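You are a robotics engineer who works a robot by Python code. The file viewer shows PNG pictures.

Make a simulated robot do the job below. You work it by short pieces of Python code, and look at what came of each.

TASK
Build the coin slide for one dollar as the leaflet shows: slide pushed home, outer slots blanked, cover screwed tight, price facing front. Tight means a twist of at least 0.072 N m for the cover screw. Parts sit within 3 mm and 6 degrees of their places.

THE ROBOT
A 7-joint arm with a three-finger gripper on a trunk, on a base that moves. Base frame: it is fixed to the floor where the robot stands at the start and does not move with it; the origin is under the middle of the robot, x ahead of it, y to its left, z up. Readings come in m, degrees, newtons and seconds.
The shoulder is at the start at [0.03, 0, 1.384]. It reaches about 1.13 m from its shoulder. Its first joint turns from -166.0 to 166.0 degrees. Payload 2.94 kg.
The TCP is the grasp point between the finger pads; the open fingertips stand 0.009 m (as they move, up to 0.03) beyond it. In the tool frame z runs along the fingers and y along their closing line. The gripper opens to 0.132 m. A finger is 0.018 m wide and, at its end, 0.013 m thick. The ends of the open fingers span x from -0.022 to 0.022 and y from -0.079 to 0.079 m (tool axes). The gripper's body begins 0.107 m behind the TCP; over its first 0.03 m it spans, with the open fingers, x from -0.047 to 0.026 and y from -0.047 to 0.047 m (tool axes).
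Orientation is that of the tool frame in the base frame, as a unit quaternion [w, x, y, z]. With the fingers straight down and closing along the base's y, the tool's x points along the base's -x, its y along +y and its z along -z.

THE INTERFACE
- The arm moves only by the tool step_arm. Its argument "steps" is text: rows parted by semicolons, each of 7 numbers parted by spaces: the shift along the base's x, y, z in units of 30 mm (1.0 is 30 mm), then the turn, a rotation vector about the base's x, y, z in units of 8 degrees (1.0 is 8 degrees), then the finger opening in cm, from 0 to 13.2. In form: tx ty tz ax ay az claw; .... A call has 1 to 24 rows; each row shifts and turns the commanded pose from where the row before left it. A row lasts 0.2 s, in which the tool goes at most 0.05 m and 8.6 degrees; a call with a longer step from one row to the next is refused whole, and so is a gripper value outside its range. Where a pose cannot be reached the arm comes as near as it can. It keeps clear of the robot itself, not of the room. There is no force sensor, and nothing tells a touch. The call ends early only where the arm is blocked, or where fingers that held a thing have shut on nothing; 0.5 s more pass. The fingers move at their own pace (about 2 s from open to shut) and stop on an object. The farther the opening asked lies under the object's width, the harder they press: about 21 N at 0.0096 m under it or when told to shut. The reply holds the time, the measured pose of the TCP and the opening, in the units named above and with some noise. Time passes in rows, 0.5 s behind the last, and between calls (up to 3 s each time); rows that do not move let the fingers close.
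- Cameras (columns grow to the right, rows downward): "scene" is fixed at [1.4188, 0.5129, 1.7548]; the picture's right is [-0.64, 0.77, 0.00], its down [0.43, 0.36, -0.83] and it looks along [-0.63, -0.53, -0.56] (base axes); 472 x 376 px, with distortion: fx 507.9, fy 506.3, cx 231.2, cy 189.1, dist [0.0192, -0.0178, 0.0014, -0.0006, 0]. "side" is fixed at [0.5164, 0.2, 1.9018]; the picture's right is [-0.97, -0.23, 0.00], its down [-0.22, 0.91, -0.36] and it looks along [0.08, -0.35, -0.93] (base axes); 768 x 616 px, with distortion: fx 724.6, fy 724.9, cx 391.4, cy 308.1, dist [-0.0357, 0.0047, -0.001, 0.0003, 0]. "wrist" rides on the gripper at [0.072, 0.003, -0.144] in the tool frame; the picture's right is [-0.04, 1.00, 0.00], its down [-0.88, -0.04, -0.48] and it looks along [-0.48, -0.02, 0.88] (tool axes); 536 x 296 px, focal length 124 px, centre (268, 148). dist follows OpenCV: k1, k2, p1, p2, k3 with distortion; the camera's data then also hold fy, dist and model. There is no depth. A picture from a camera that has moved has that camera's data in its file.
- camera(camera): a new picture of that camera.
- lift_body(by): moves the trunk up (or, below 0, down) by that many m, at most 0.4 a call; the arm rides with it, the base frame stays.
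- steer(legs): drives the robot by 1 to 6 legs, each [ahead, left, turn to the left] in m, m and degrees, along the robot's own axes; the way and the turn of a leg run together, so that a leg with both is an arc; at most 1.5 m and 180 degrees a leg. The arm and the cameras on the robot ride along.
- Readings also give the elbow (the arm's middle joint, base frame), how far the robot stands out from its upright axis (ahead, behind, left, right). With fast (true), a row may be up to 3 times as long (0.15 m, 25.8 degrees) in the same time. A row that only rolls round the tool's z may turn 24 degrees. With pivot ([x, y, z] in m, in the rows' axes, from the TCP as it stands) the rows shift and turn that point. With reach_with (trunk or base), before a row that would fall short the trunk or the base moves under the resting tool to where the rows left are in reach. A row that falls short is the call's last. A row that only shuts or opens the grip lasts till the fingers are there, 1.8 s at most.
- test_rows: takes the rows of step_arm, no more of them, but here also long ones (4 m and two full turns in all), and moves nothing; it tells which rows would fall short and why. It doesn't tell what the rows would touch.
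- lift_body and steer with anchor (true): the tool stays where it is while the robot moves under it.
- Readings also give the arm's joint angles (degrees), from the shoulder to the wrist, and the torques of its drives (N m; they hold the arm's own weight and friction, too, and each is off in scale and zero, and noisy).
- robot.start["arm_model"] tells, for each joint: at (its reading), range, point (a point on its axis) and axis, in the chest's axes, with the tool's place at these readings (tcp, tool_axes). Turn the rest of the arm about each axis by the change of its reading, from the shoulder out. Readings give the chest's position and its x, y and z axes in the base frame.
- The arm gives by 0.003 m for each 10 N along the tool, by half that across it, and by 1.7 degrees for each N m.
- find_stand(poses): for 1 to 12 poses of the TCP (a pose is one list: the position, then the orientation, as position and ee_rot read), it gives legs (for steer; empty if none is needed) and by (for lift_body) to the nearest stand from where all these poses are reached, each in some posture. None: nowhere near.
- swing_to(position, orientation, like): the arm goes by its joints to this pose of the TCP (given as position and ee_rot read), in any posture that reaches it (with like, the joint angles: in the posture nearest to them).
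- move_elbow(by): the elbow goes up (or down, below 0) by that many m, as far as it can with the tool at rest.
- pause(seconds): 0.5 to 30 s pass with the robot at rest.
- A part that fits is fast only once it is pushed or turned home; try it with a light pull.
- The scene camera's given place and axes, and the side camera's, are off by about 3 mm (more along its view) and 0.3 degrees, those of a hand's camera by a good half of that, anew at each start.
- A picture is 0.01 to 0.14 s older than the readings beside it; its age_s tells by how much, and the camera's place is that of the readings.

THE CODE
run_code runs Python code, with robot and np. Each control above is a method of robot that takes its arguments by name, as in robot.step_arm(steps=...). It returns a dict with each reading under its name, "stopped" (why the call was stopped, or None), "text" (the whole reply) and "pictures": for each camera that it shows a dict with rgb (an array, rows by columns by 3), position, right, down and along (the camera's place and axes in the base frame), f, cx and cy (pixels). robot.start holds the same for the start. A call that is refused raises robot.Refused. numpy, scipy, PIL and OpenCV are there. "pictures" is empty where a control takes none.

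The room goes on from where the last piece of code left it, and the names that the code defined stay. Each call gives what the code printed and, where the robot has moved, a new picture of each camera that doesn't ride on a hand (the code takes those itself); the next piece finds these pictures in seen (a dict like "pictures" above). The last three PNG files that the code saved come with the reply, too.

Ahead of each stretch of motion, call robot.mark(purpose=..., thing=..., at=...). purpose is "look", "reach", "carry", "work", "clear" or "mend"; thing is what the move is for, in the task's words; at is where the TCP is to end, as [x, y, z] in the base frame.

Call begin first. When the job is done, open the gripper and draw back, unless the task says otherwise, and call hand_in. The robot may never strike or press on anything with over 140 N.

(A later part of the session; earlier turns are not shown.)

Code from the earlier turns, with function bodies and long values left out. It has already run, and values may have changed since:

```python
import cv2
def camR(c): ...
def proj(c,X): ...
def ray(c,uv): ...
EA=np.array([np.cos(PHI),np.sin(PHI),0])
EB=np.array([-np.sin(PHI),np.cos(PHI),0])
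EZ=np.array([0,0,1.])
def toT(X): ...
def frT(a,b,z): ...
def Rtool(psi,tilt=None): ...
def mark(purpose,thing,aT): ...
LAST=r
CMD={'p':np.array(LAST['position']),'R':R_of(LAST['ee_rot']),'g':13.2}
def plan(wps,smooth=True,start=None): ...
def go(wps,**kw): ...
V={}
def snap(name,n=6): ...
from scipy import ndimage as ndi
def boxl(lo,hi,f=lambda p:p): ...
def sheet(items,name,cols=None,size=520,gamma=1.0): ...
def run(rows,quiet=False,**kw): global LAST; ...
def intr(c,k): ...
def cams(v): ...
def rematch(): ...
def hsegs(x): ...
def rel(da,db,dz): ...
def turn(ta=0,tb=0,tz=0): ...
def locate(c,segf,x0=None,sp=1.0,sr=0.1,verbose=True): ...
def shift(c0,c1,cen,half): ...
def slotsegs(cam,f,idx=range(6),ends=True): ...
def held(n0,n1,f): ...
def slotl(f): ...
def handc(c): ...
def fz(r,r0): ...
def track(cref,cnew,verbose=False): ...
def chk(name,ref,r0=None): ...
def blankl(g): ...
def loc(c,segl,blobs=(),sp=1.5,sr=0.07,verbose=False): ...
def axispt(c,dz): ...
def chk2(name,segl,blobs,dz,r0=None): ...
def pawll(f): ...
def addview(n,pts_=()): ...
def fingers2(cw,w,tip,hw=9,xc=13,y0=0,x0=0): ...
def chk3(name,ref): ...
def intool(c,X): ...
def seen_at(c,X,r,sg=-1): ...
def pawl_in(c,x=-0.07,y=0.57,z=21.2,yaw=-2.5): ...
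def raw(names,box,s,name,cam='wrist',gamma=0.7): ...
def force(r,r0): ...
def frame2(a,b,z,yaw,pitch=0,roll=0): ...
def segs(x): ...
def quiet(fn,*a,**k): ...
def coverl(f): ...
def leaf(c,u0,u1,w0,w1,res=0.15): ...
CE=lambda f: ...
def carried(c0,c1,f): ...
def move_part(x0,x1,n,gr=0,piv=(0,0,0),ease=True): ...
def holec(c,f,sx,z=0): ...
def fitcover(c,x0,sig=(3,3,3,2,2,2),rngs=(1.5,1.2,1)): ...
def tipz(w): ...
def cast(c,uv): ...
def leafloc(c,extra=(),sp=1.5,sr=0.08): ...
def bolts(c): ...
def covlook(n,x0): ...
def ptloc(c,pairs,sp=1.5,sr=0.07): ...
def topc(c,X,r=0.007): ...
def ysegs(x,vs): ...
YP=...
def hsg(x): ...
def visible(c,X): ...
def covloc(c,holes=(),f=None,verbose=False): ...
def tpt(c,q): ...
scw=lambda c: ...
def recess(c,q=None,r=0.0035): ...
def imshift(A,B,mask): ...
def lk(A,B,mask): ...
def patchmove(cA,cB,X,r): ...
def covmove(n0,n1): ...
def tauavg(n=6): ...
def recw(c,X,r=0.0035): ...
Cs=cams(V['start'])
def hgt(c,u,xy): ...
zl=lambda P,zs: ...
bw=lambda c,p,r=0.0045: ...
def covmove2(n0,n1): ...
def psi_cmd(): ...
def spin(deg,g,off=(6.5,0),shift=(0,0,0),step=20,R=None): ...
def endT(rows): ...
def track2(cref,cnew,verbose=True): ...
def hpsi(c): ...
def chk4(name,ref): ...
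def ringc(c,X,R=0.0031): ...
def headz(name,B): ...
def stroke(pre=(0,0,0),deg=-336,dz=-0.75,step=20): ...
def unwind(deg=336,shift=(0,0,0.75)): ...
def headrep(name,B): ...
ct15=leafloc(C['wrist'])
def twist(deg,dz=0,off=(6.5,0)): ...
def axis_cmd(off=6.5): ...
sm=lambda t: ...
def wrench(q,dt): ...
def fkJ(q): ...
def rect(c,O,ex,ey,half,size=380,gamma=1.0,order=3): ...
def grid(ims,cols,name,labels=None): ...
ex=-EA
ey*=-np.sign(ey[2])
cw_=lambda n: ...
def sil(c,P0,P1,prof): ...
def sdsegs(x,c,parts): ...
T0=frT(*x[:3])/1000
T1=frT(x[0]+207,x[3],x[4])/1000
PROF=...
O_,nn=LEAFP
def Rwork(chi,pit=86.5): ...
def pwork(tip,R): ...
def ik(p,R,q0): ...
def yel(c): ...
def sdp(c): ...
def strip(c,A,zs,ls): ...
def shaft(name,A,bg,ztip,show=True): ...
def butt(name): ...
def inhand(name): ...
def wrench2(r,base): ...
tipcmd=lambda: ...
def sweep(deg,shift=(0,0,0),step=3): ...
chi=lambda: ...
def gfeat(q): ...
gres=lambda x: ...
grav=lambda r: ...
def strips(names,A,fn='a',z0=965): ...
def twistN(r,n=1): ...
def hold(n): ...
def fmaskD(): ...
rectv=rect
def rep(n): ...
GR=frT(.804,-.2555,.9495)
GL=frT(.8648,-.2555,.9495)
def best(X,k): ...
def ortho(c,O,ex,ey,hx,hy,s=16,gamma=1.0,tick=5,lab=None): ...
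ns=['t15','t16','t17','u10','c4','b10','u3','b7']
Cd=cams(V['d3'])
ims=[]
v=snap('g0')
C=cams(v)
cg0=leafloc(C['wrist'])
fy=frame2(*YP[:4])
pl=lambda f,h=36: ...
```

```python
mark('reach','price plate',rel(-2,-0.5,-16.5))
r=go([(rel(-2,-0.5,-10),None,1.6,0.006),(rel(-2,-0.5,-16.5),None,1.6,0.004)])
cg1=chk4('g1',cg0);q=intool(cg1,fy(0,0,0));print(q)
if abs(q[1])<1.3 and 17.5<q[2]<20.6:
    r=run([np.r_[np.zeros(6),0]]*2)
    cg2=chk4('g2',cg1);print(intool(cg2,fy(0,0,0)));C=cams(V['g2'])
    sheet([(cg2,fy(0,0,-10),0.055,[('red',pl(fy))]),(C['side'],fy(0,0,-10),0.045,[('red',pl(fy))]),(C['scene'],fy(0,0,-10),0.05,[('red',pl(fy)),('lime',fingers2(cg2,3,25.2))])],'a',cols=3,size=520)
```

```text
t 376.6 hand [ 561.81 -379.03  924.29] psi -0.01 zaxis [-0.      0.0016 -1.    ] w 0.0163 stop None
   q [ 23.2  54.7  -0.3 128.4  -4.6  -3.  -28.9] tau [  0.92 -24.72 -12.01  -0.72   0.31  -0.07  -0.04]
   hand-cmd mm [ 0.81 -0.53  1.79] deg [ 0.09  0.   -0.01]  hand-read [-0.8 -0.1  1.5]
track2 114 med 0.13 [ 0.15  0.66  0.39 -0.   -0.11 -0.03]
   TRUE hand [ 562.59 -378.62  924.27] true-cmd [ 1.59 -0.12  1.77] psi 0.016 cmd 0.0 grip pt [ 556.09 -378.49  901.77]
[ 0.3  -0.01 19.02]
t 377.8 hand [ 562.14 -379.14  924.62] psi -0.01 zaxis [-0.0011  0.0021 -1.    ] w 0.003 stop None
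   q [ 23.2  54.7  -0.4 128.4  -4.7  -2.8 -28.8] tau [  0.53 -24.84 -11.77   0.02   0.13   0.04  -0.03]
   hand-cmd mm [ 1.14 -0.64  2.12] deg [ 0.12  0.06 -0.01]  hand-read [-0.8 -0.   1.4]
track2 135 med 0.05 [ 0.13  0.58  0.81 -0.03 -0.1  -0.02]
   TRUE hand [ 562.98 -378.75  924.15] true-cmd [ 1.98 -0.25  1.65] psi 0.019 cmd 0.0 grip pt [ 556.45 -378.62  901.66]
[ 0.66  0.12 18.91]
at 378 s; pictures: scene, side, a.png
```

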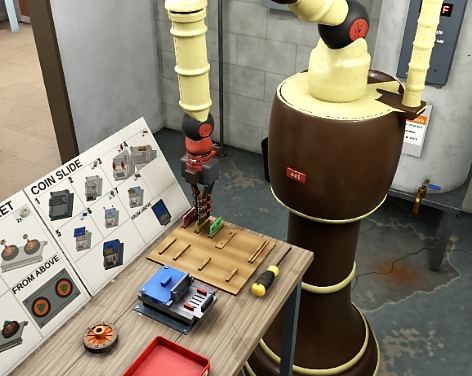

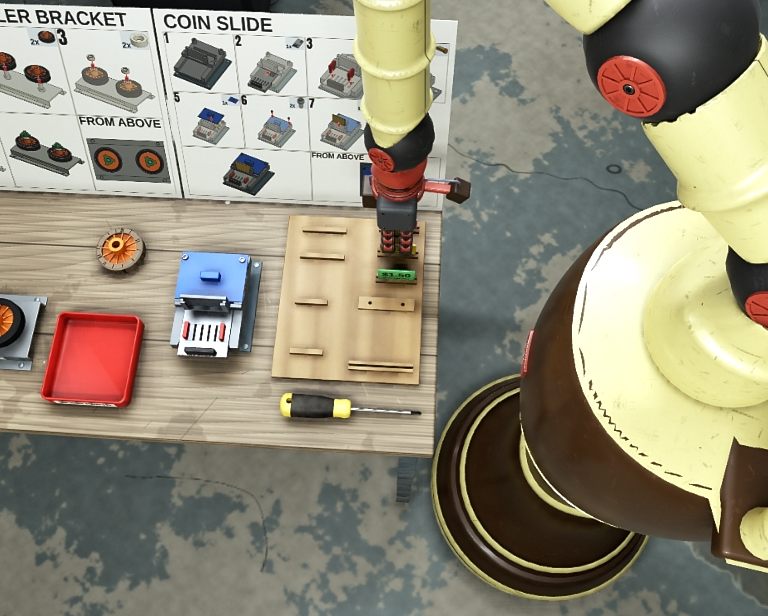

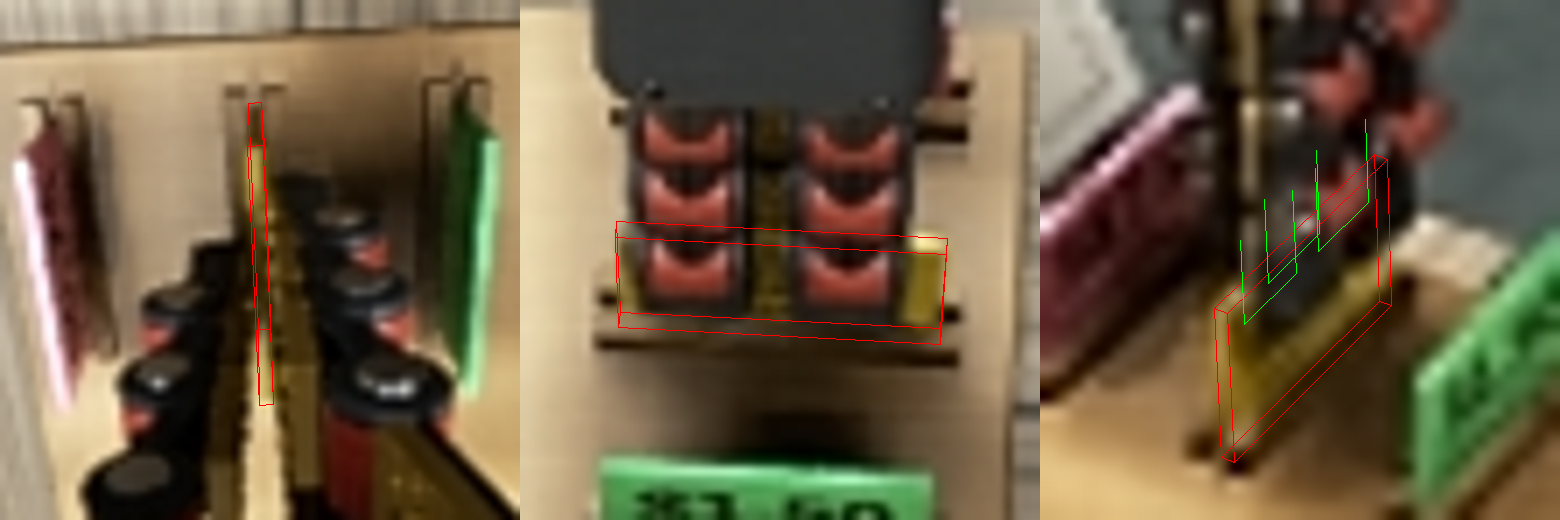

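```python
PI=np.array([0.66,0,18.9])
mark('carry','price plate',(0.835,-0.255,0.977))
r=go([(rel(0,0,14),None,0,0.007),((0.567,-0.377,0.975),None,0,0.02),((0.70,-0.30,1.025),None,0,0.04),((0.815,-0.2545,1.025),None,0,0.035),((0.8345,-0.2545,1.018),None,0,0.015),((0.8345,-0.2545,1.009),None,0,0.005)])
v=snap('g3');C=cams(v)
c=leafloc(C['wrist']);print('leaf',axispt(c,0),hpsi(c))
cg3=track2(ct15,c);v['cw']=cg3;print('trk',axispt(cg3,0),hpsi(cg3))
pf=lambda c:(lambda x,y,z:tpt(c,PI+[-x,y,-z]))
slot=lambda z=943.5:[np.array([frT(a,b,z)/1000 for a,b in[(809.5,-252.9),(805.15,-252.9),(805.15,-257.5),(863.5,-257.5),(863.5,-252.9),(859.1,-252.9)]]),np.array([frT(a,b,949.5)/1000 for a,b in[(801,-257.5),(801,-263),(867.5,-263),(867.5,-257.5),(801,-257.5)]])]
SC=frT(.8343,-.2555,.95)
def plview(c,C,fn='a'):
    L=[('red',pl(pf(c))),('lime',slot())]
    sheet([(c,SC,0.05,L),(C['side'],SC,0.05,L),(C['scene'],SC,0.055,L),(c,SC,0.05,[]),(C['side'],SC,0.05,[]),(C['scene'],SC,0.055,[])],fn,cols=3,size=520,gamma=.8)
plview(cg3,C);print(1000*toT(pf(cg3)(0,0,-36)))
```

```text
t 382.3 hand [ 834.46 -253.76 1010.82] psi -0.02 zaxis [ 0.0018  0.002  -1.    ] w 0.003 stop None
   q [ -0.7  57.   -8.9 102.4   0.4  29.  -10. ] tau [  1.09 -32.   -18.09  -7.08   0.28   0.1   -0.09]
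   hand-cmd mm [-0.04  0.74  1.82] deg [ 0.12 -0.1  -0.02]  hand-read [-0.8  0.7  0.2]
leaf [ 834.91 -253.15 1010.62] 0.066
track2 79 med 0.19 [-0.03 -0.19 -0.71  0.04 -0.11  0.03]
trk [ 834.51 -252.88 1011.2 ] 0.139
[ 833.9465 -252.7343  956.304 ]
at 382 s; pictures: scene, side, a.png
```

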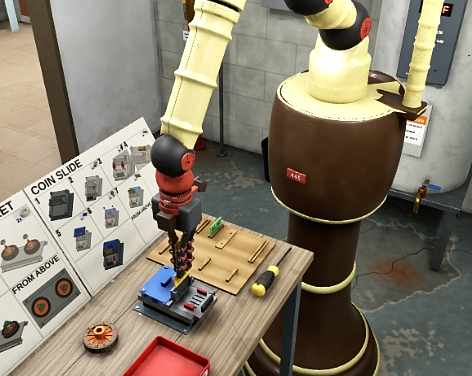

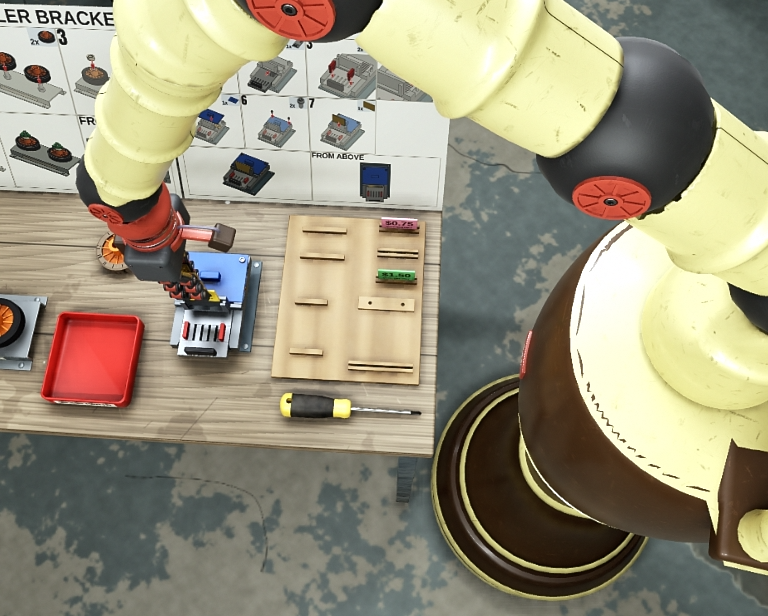

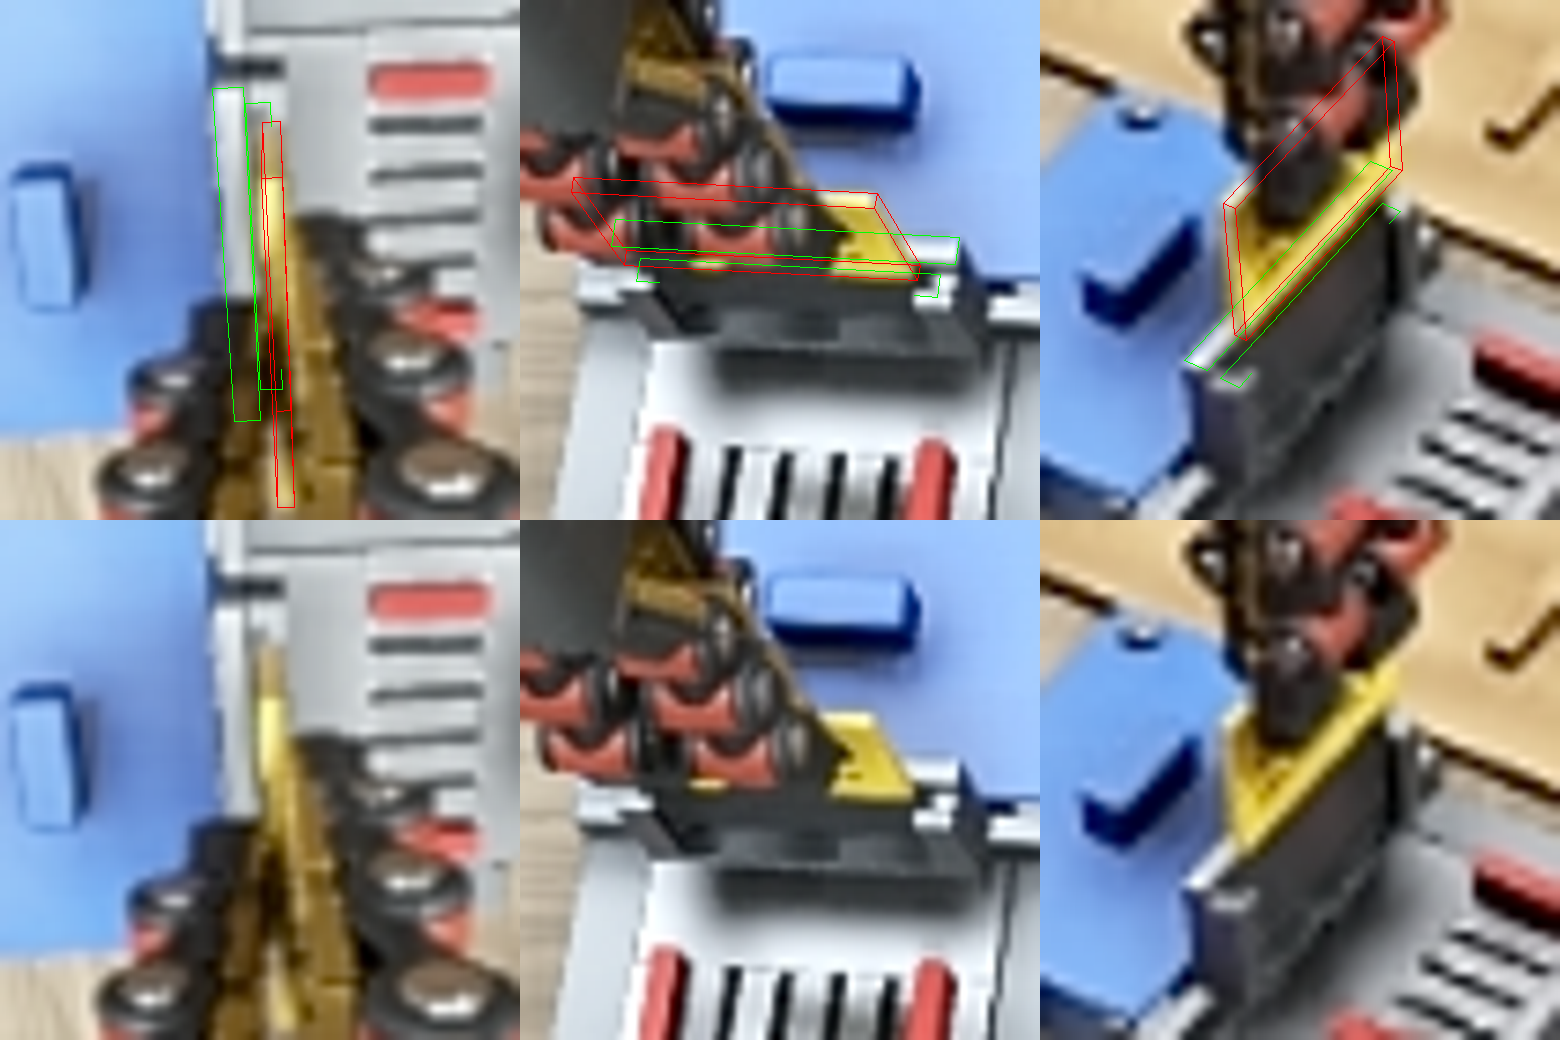

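```python
Rg=LAST
r=go([(rel(0,-1.2,-7.5),None,0,0.003),(rel(0,-2.3,-9.5),None,0,0.0012)])
cg4=chk4('g4',cg3);C=cams(V['g4']);print(1000*toT(pf(cg4)(0,0,-36)),wrench(r['joint angles'],np.array(r['joint torques'])-Rg['joint torques']))
def plview2(c,C,fn='a'):
    L=[('red',pl(pf(c))),('lime',slot())];E=frT(.807,-.2555,.947);E2=frT(.862,-.2555,.947)
    sheet([(c,E,0.016,L),(C['side'],E,0.016,L),(C['scene'],E2,0.022,L),(c,E,0.016,[]),(C['side'],E,0.016,[]),(C['scene'],E2,0.022,[])],fn,cols=3,size=500,gamma=1)
plview2(cg4,C)
```

```text
t 383.8 hand [ 835.73 -255.18 1004.61] psi -0.06 zaxis [ 0.0017  0.0054 -1.    ] w 0.003 stop None
   q [ -0.5  57.8  -8.7 101.8   0.5  28.7 -10.2] tau [  1.33 -27.49 -16.37  -7.15   0.17  -0.15  -0.06]
   hand-cmd mm [1.23 1.62 5.11] deg [ 0.31 -0.1  -0.06]  hand-read [1.7 2.1 1.7]
track2 186 med 0.04 [-0.68 -1.42 -0.1   0.04  0.08  0.24]
   TRUE hand [ 834.5  -256.04 1004.07] true-cmd [0.   0.76 4.57] psi 0.112 cmd 0.0 grip pt [ 828.05 -255.96  981.55]
[ 833.9714 -255.9233  949.168 ] (array([ 1.4, -0.8, -6.9]), array([-0.1,  0.8, -0.5, -0.8, -0. ,  0.2]))
at 384 s; pictures: scene, side, a.png
```

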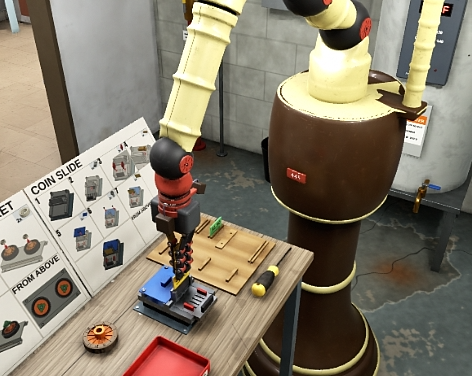

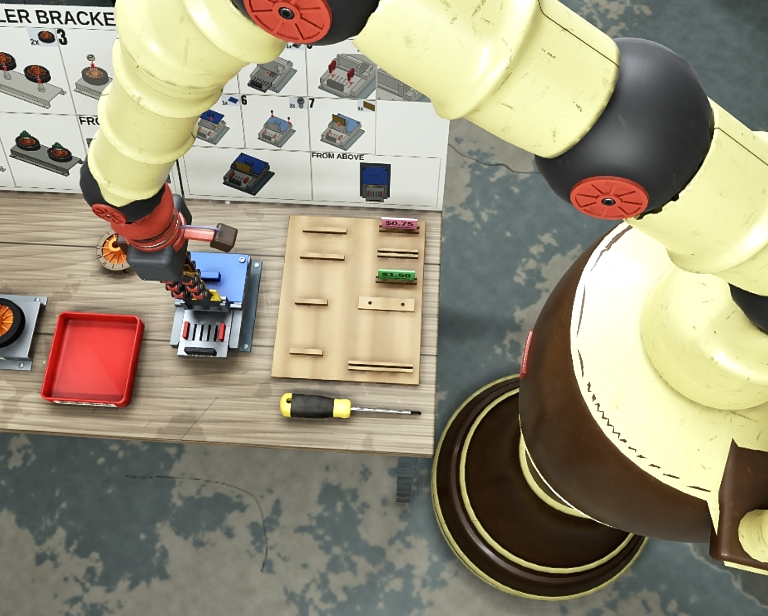

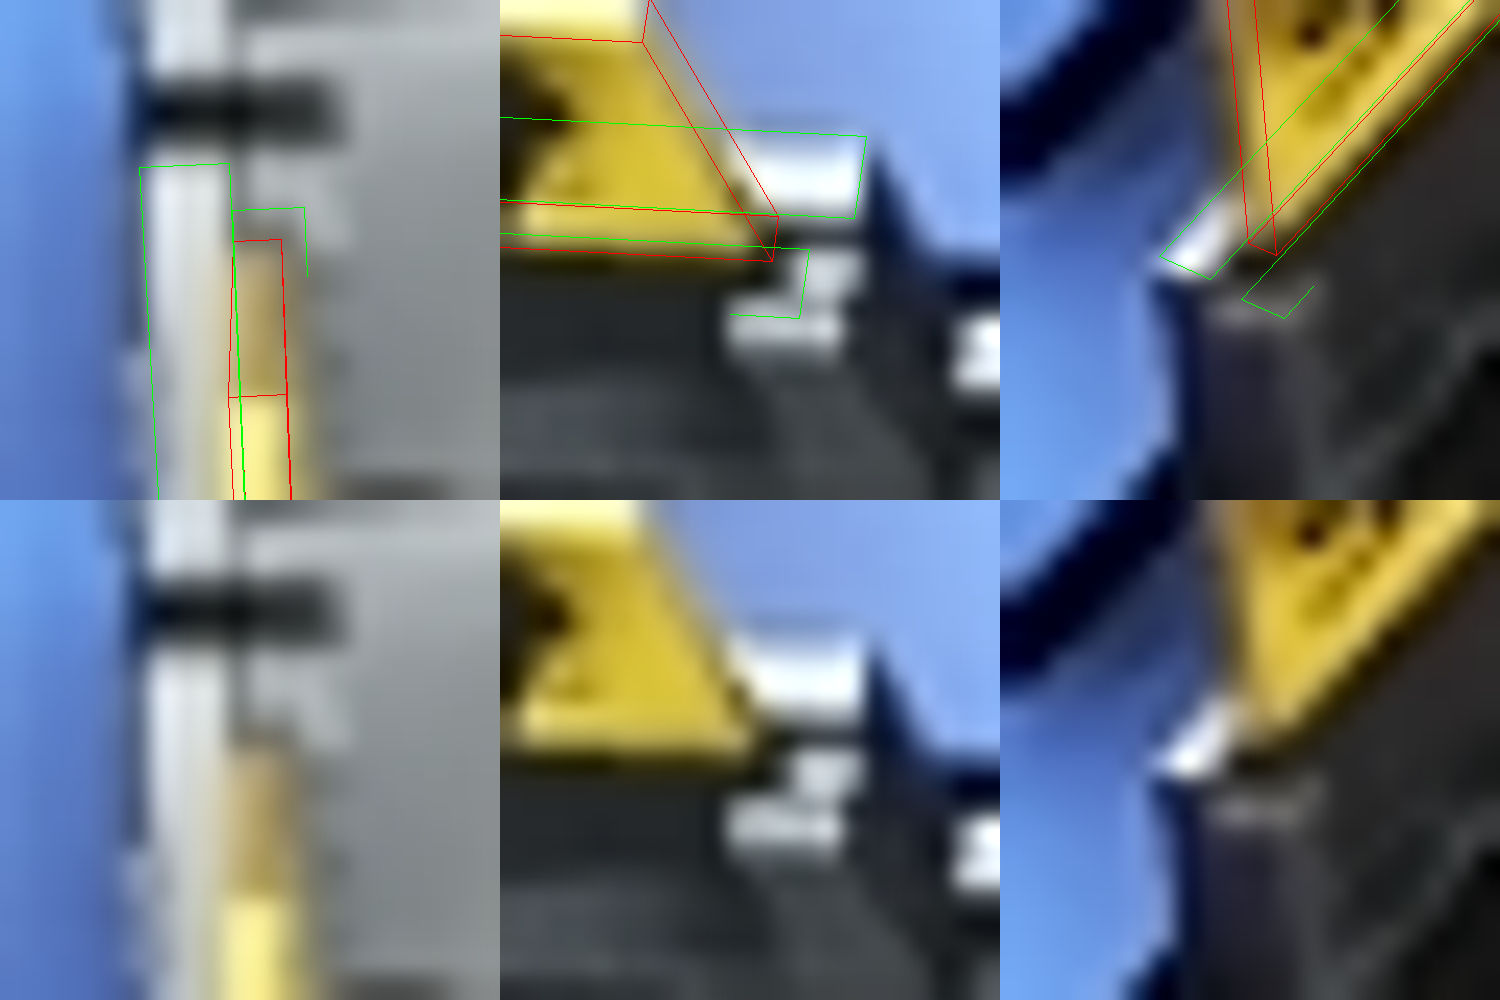

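```python
mark('mend','price plate',rel(-0.2,1.3,-0.8))
r=run([np.r_[frT(0,0.0004,0.003),0,0,0,0],np.r_[frT(-0.0002,0.0009,0.0002),0,0,0,0],np.r_[0,0,-0.001,0,0,0,0],np.r_[0,0,-0.0015,0,0,0,0],np.r_[0,0,-0.0015,0,0,0,0]])
cg5=chk4('g5',cg3);C=cams(V['g5']);print(1000*toT(pf(cg5)(0,0,-36)),wrench(r['joint angles'],np.array(r['joint torques'])-Rg['joint torques']))
plview2(cg5,C)
```

```text
t 385.3 hand [ 833.01 -255.35 1000.91] psi -0.14 zaxis [ 0.0002  0.0032 -1.    ] w 0.003 stop None
   q [ -0.5  57.8  -8.4 102.    0.4  28.2 -10.2] tau [  0.72 -31.96 -18.19  -6.67   0.25  -0.04  -0.01]
   hand-cmd mm [-1.29  0.15  2.21] deg [ 0.18 -0.01 -0.14]  hand-read [-1.6  1.7  2.1]
track2 183 med 0.05 [-0.35  0.05  0.02  0.09 -0.06  0.28]
   TRUE hand [ 833.28 -255.55 1001.02] true-cmd [-1.02 -0.05  2.32] psi 0.14 cmd 0.0 grip pt [ 826.82 -255.48  978.51]
[ 832.713  -255.4565  946.1203] (array([ 0.3,  0.2, -0.4]), array([-0.2, -0.1, -0.1,  0.5, -0.1, -0.1]))
at 385 s; pictures: scene, side, a.png
```

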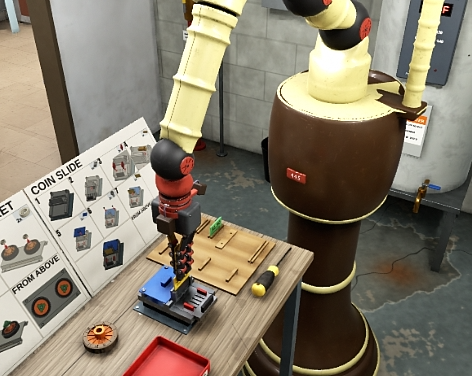

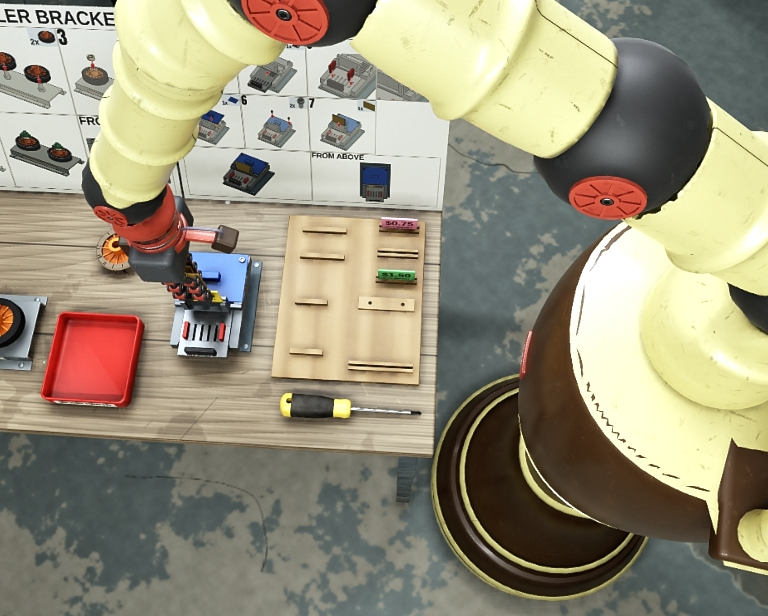

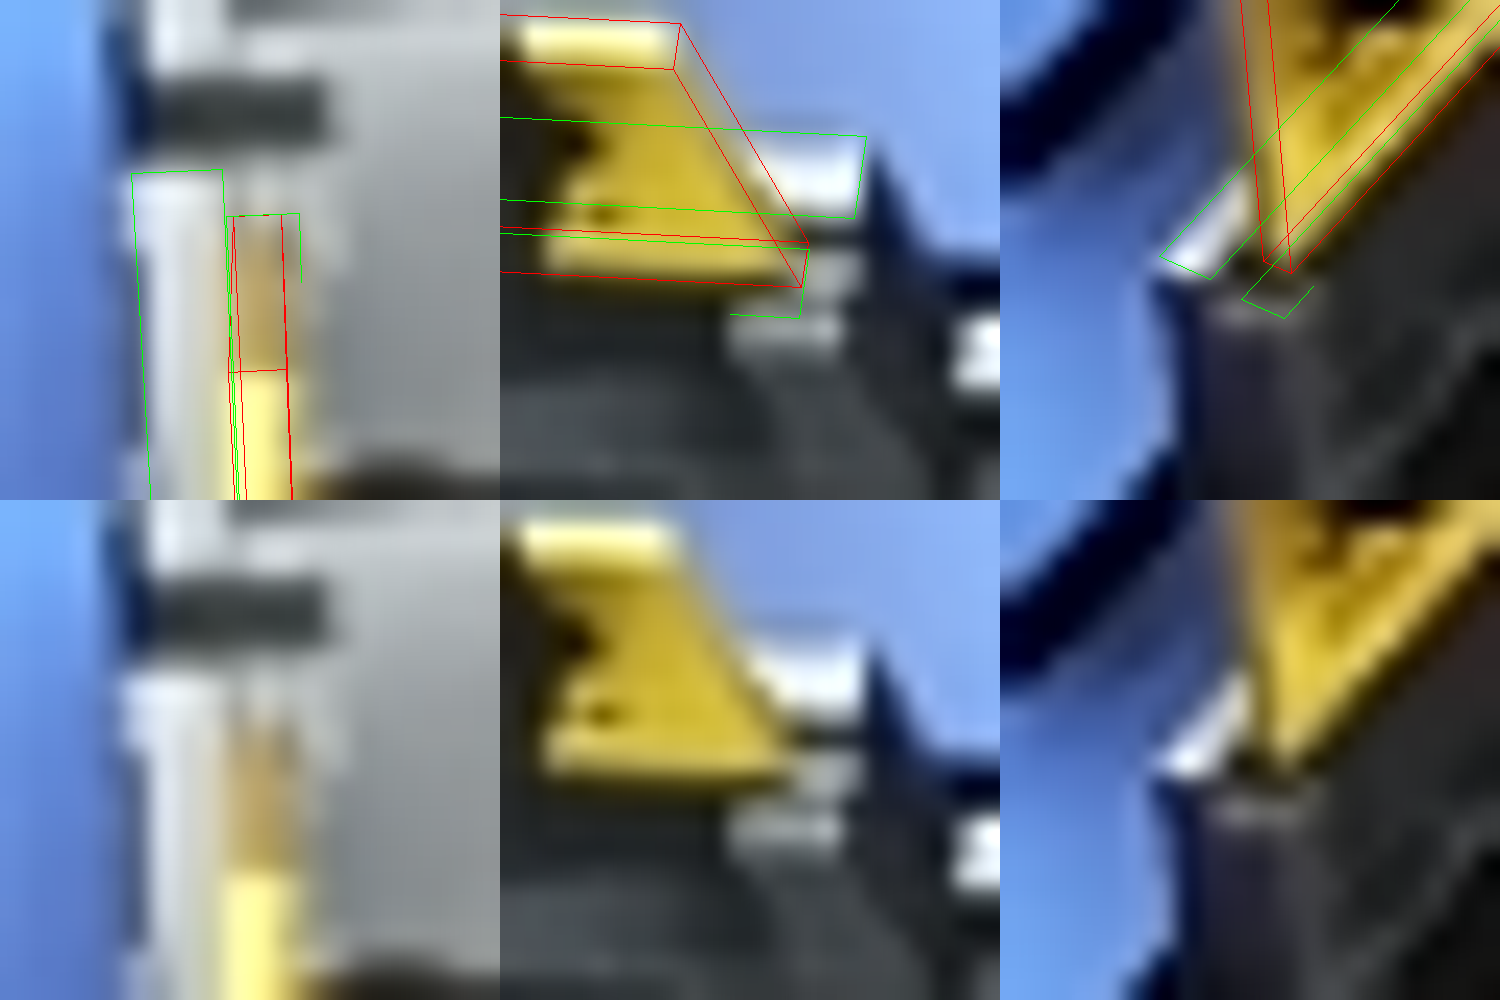

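```python
mark('carry','price plate',rel(0.7,0,-24))
r=run([np.r_[frT(0.0007,0,-0.0003),0,0,0,0]]+[np.r_[0,0,-0.0012,0,0,0,0]]*4)
cg6=chk4('g6',cg3);C=cams(V['g6']);F=wrench(r['joint angles'],np.array(r['joint torques'])-Rg['joint torques']);print(1000*toT(pf(cg6)(0,0,-36)),F)
plview2(cg6,C)
```

```text
t 386.5 hand [ 837.17 -256.1   995.97] psi -0.04 zaxis [-0.0003  0.0024 -1.    ] w 0.003 stop None
   q [ -0.5  58.3  -8.2 101.5   0.4  28.1 -10.1] tau [  0.21 -31.41 -18.41  -7.27   0.1    0.19   0.04]
   hand-cmd mm [ 2.17 -0.6   2.37] deg [ 0.14  0.02 -0.04]  hand-read [1.7 0.7 0.5]
track2 169 med 0.07 [ 0.46 -2.38 -1.75  0.1  -0.01  0.17]
   TRUE hand [ 834.52 -255.5   996.51] true-cmd [-0.48 -0.    2.91] psi 0.12 cmd 0.0 grip pt [ 828.05 -255.44  974.  ]
[ 833.9331 -255.4408  941.6083] (array([ 0. ,  0.2, -0.2]), array([-0.7,  0.5, -0.4, -0.3, -0.2,  0.1]))
at 386 s; pictures: scene, side, a.png
```

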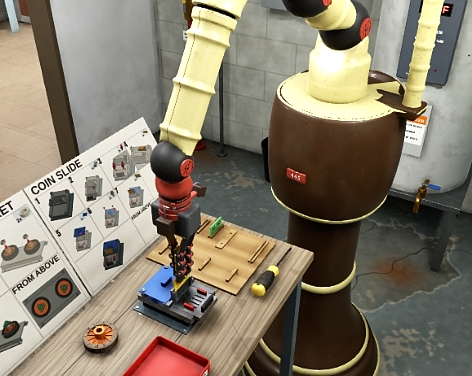

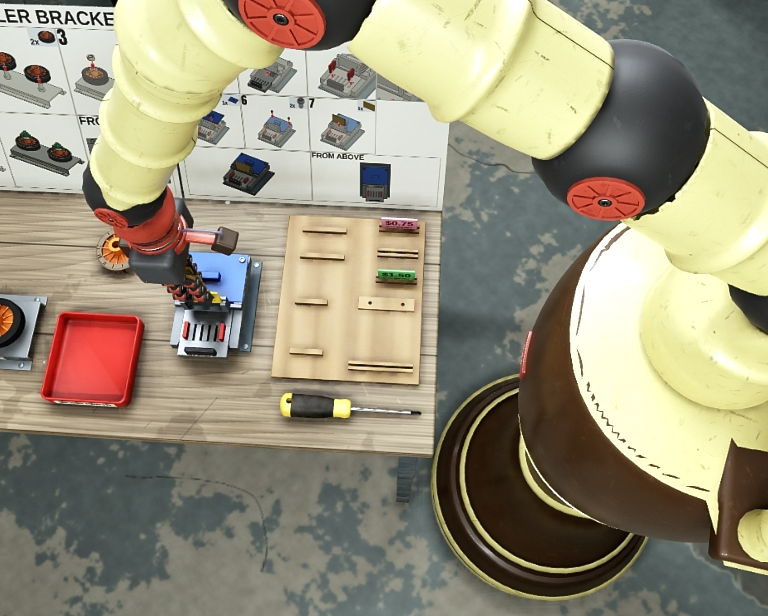

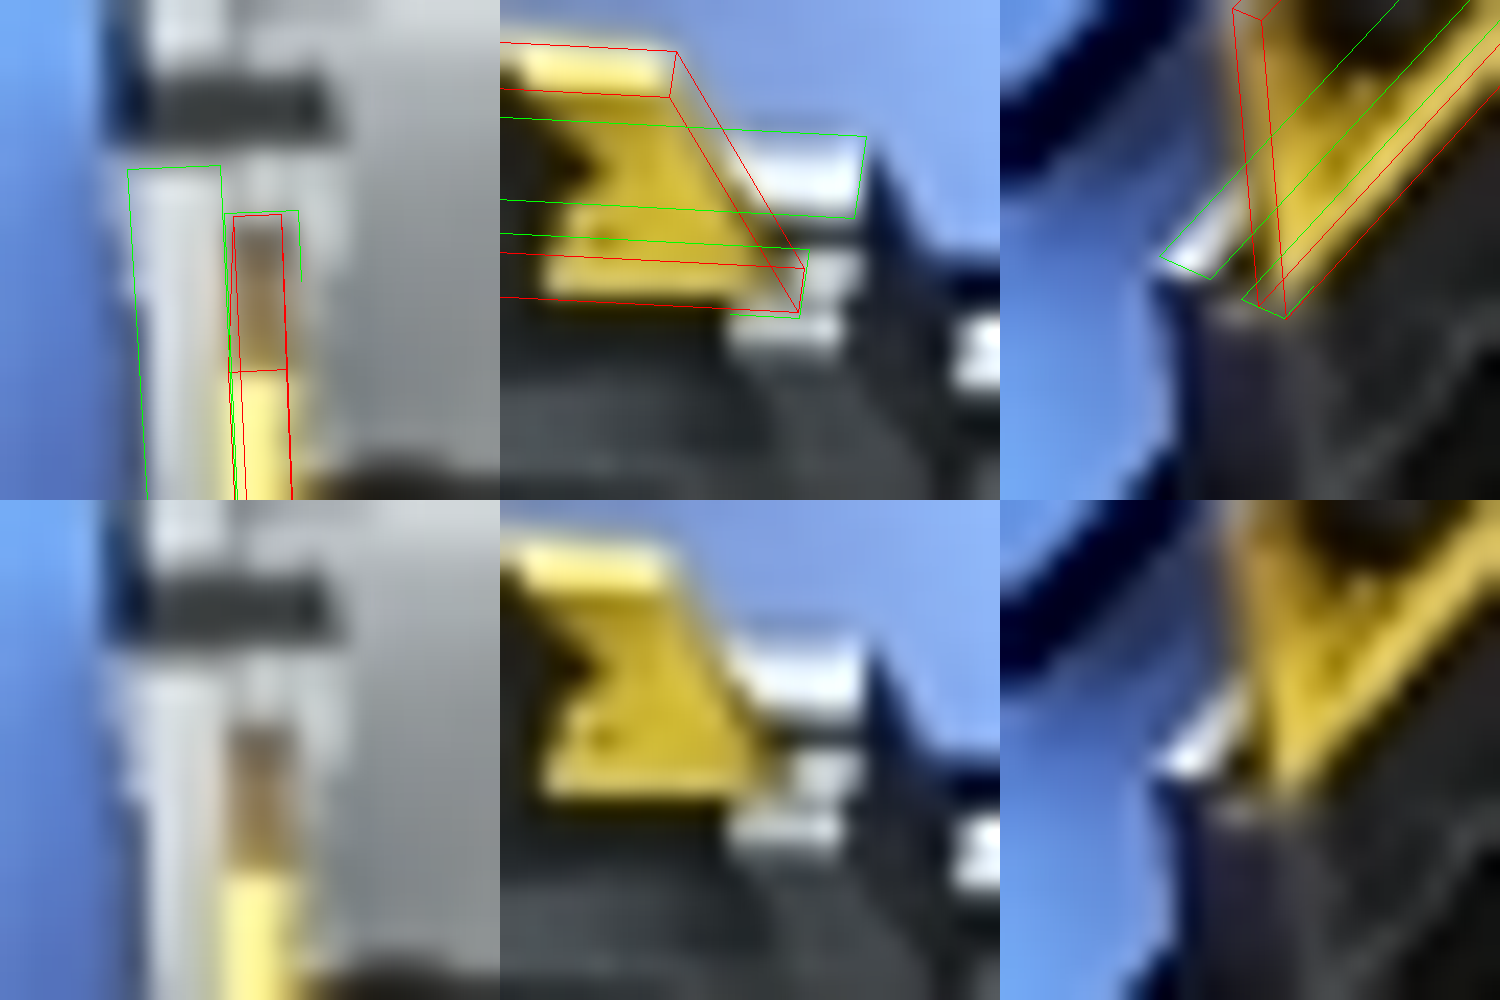

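```python
r=run([np.r_[0,0,-0.0015,0,0,0,0]]*3);F=wrench(r['joint angles'],np.array(r['joint torques'])-Rg['joint torques']);print(F)
if F[0][2]>-3:
    r=run([np.r_[0,0,-0.0025,0,0,0,0]]*6);F=wrench(r['joint angles'],np.array(r['joint torques'])-Rg['joint torques']);print(F)
cg7=chk4('g7',cg6);C=cams(V['g7']);print(1000*toT(pf(cg7)(0,0,-36)))
plview(cg7,C)
```

```text
t 387.3 hand [ 837.58 -255.81  990.55] psi 0.04 zaxis [ 0.0021  0.0017 -1.    ] w 0.003 stop None
   q [ -0.6  58.8  -8.1 101.1   0.4  27.8 -10.1] tau [  0.02 -31.56 -18.04  -6.29   0.15   0.15  -0.05]
   hand-cmd mm [ 2.58 -0.31  1.45] deg [ 0.1  -0.12  0.04]  hand-read [ 1.4  0.5 -0.6]
(array([-0.3,  0.6, -0.4]), array([-0.7,  0. , -0.3,  0.5, -0.2, -0.1]))
t 388.8 hand [ 834.94 -255.94  976.19] psi -0.10 zaxis [ 0.0013  0.0011 -1.    ] w 0.003 stop None
   q [ -0.6  60.1  -7.5 100.2   0.4  26.8 -10.1] tau [  0.55 -31.3  -18.06  -6.74   0.3    0.04  -0.13]
   hand-cmd mm [-0.06 -0.44  2.09] deg [ 0.06 -0.07 -0.1 ]  hand-read [-0.8  0.9  1.1]
(array([ 0.3,  0.5, -1. ]), array([-0.2,  0.2, -0.3,  0.2, -0.1, -0. ]))
track2 167 med 0.09 [ 0.67 -0.22  0.33 -0.03 -0.05  0.2 ]
   TRUE hand [ 834.86 -255.12  975.75] true-cmd [-0.14  0.38  1.65] psi 0.101 cmd 0.0 grip pt [ 828.37 -255.08  953.25]
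[ 834.2341 -255.1126  920.8545]
at 389 s; pictures: scene, side, a.png
```

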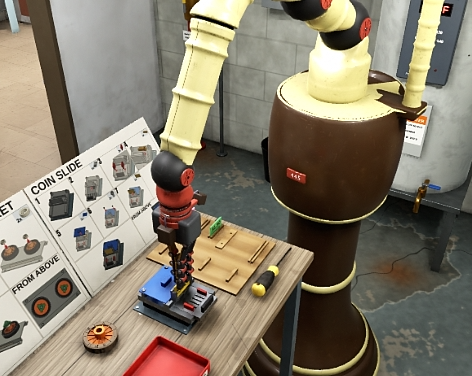

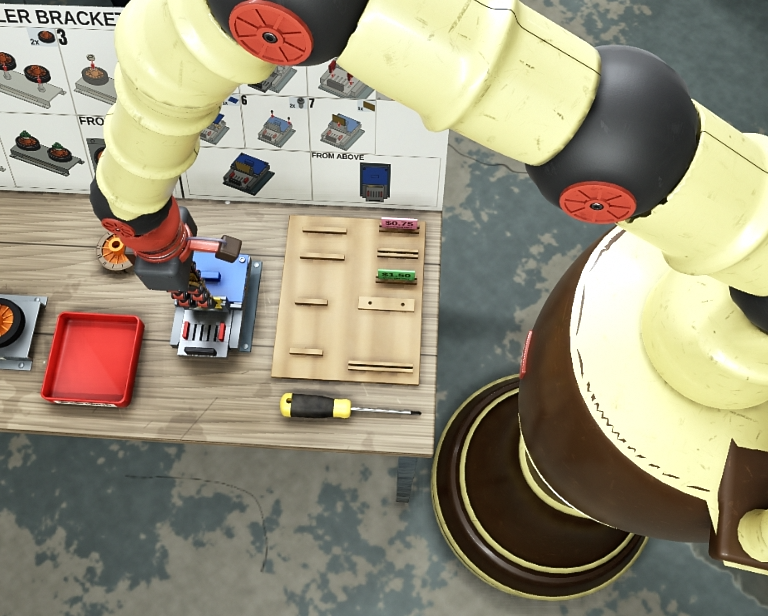

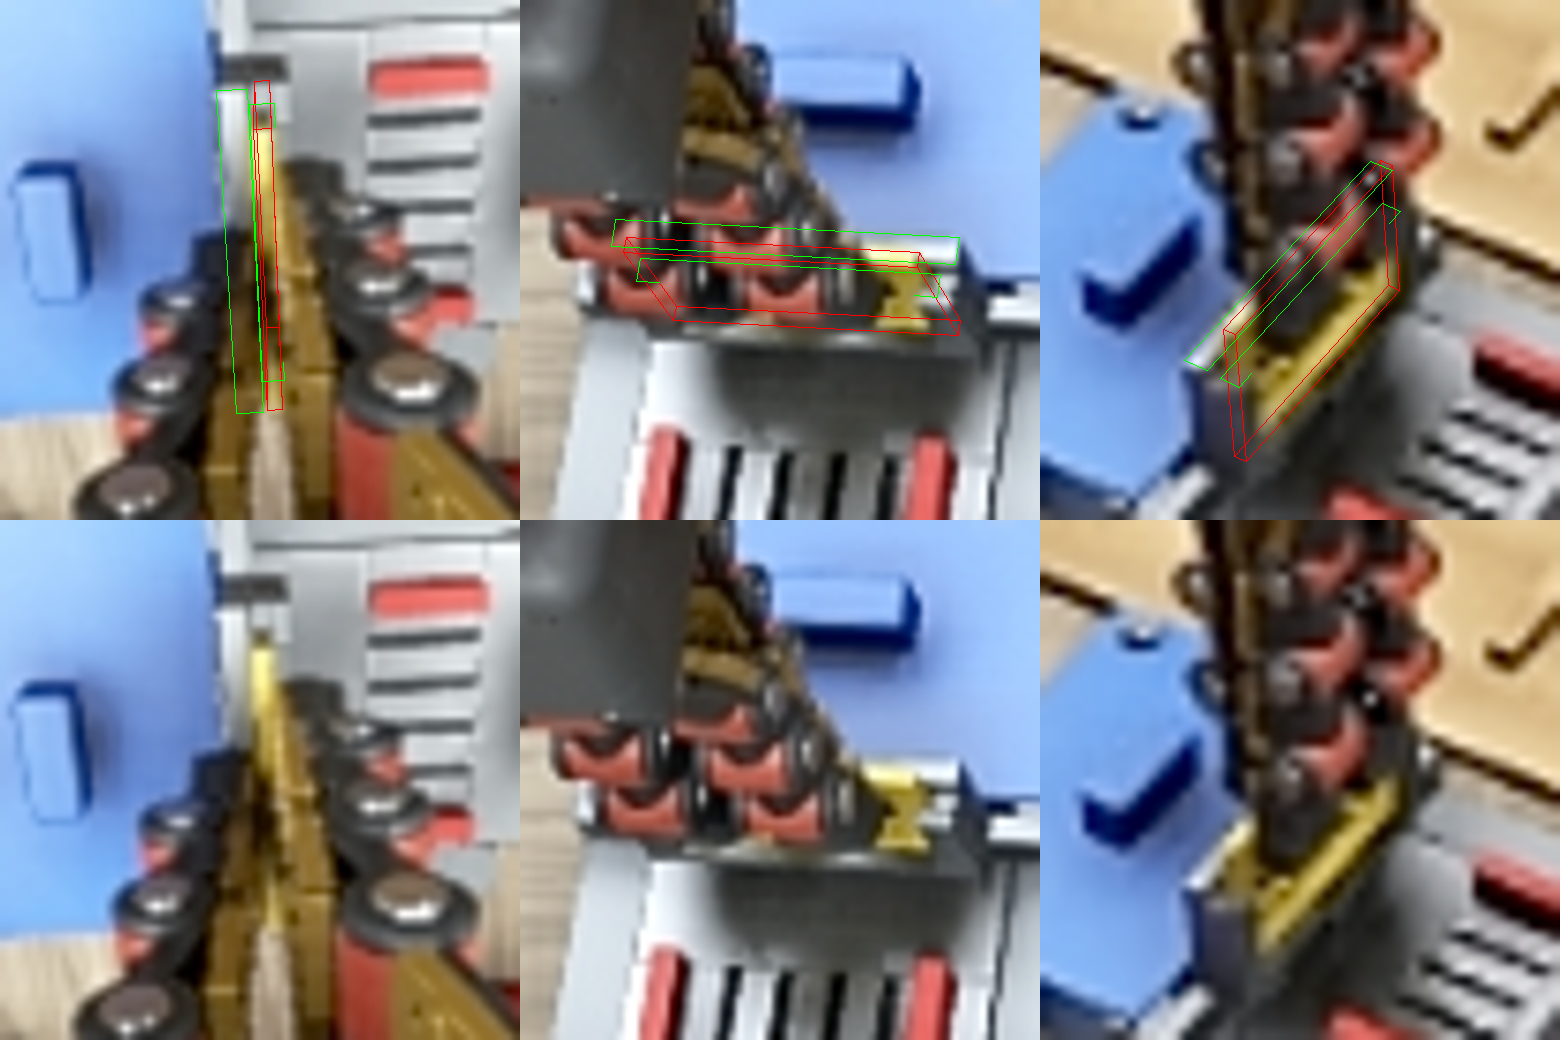

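```python
C=cams(V['g7']); plview(cg7,C,'a')
```

```text
at 389 s; pictures: a.png
```

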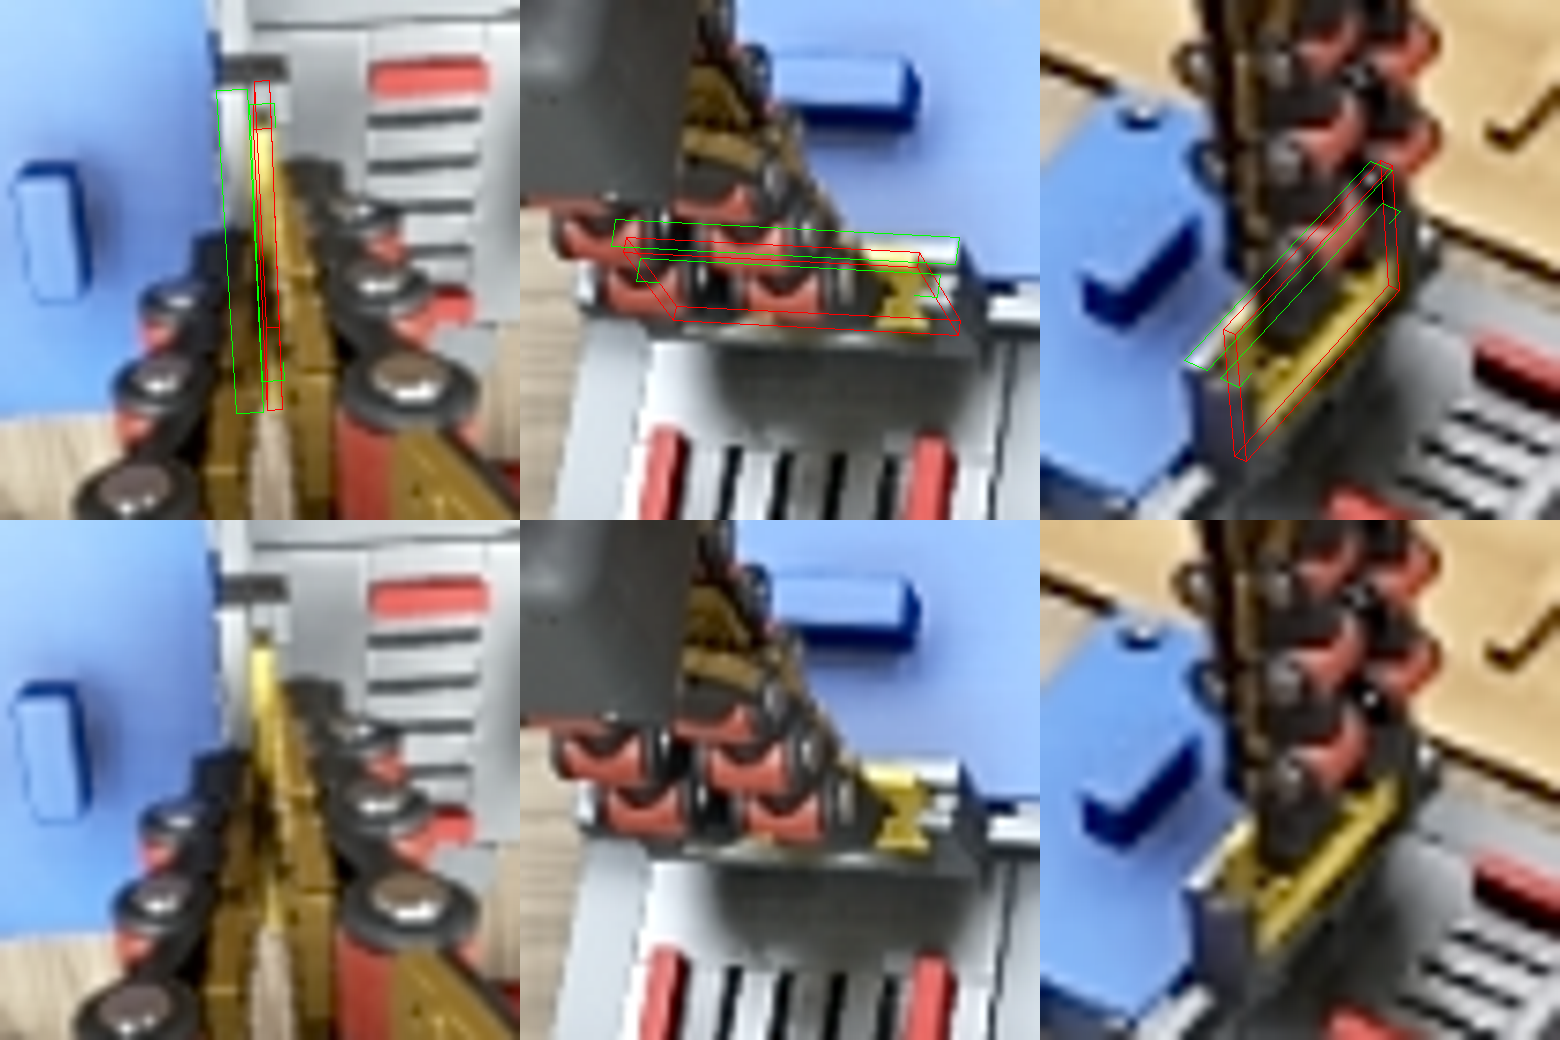

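```python
mark('clear','price plate',rel(0,0,16.5))
rows=[[0,0,.0015,0,0,0,1.4],[0,0,0,0,0,0,1.4],[0,0,0,0,0,0,1.4],[0,0,0,0,0,0,1.4],[0,0,0,0,0,0,1.4],[0,0,.003,0,0,0,1.4],[0,0,.006,0,0,0,1.4],[0,0,.006,0,0,0,1.4]]
r=run(rows)
cg8=chk4('g8',cg7);C=cams(V['g8'])
L=[('red',pl(frame2(834.3,-255.3,951,0))),('lime',slot())]
sheet([(cg8,SC,0.05,L),(C['side'],SC,0.05,L),(C['scene'],SC,0.055,L),(cg8,SC,0.05,[]),(C['side'],SC,0.05,[]),(C['scene'],SC,0.055,[])],'a',cols=3,size=520,gamma=.8)
```

```text
t 390.9 hand [ 836.47 -257.49  992.18] psi -0.03 zaxis [ 0.001  0.    -1.   ] w 0.0142 stop None
   q [ -0.6  58.5  -7.7 100.8   0.2  28.  -10. ] tau [  0.82 -31.05 -18.4   -6.89   0.15   0.2   -0.04]
   hand-cmd mm [ 1.47 -1.99  1.58] deg [ 0.   -0.06 -0.03]  hand-read [-0.2 -0.7  0.9]
track2 199 med 0.08 [ 1.18 -0.83 -1.38  0.05 -0.07  0.14]
   TRUE hand [ 835.27 -256.07  993.05] true-cmd [ 0.27 -0.57  2.45] psi 0.135 cmd 0.0 grip pt [ 828.81 -256.03  970.54]
at 391 s; pictures: scene, side, a.png
```

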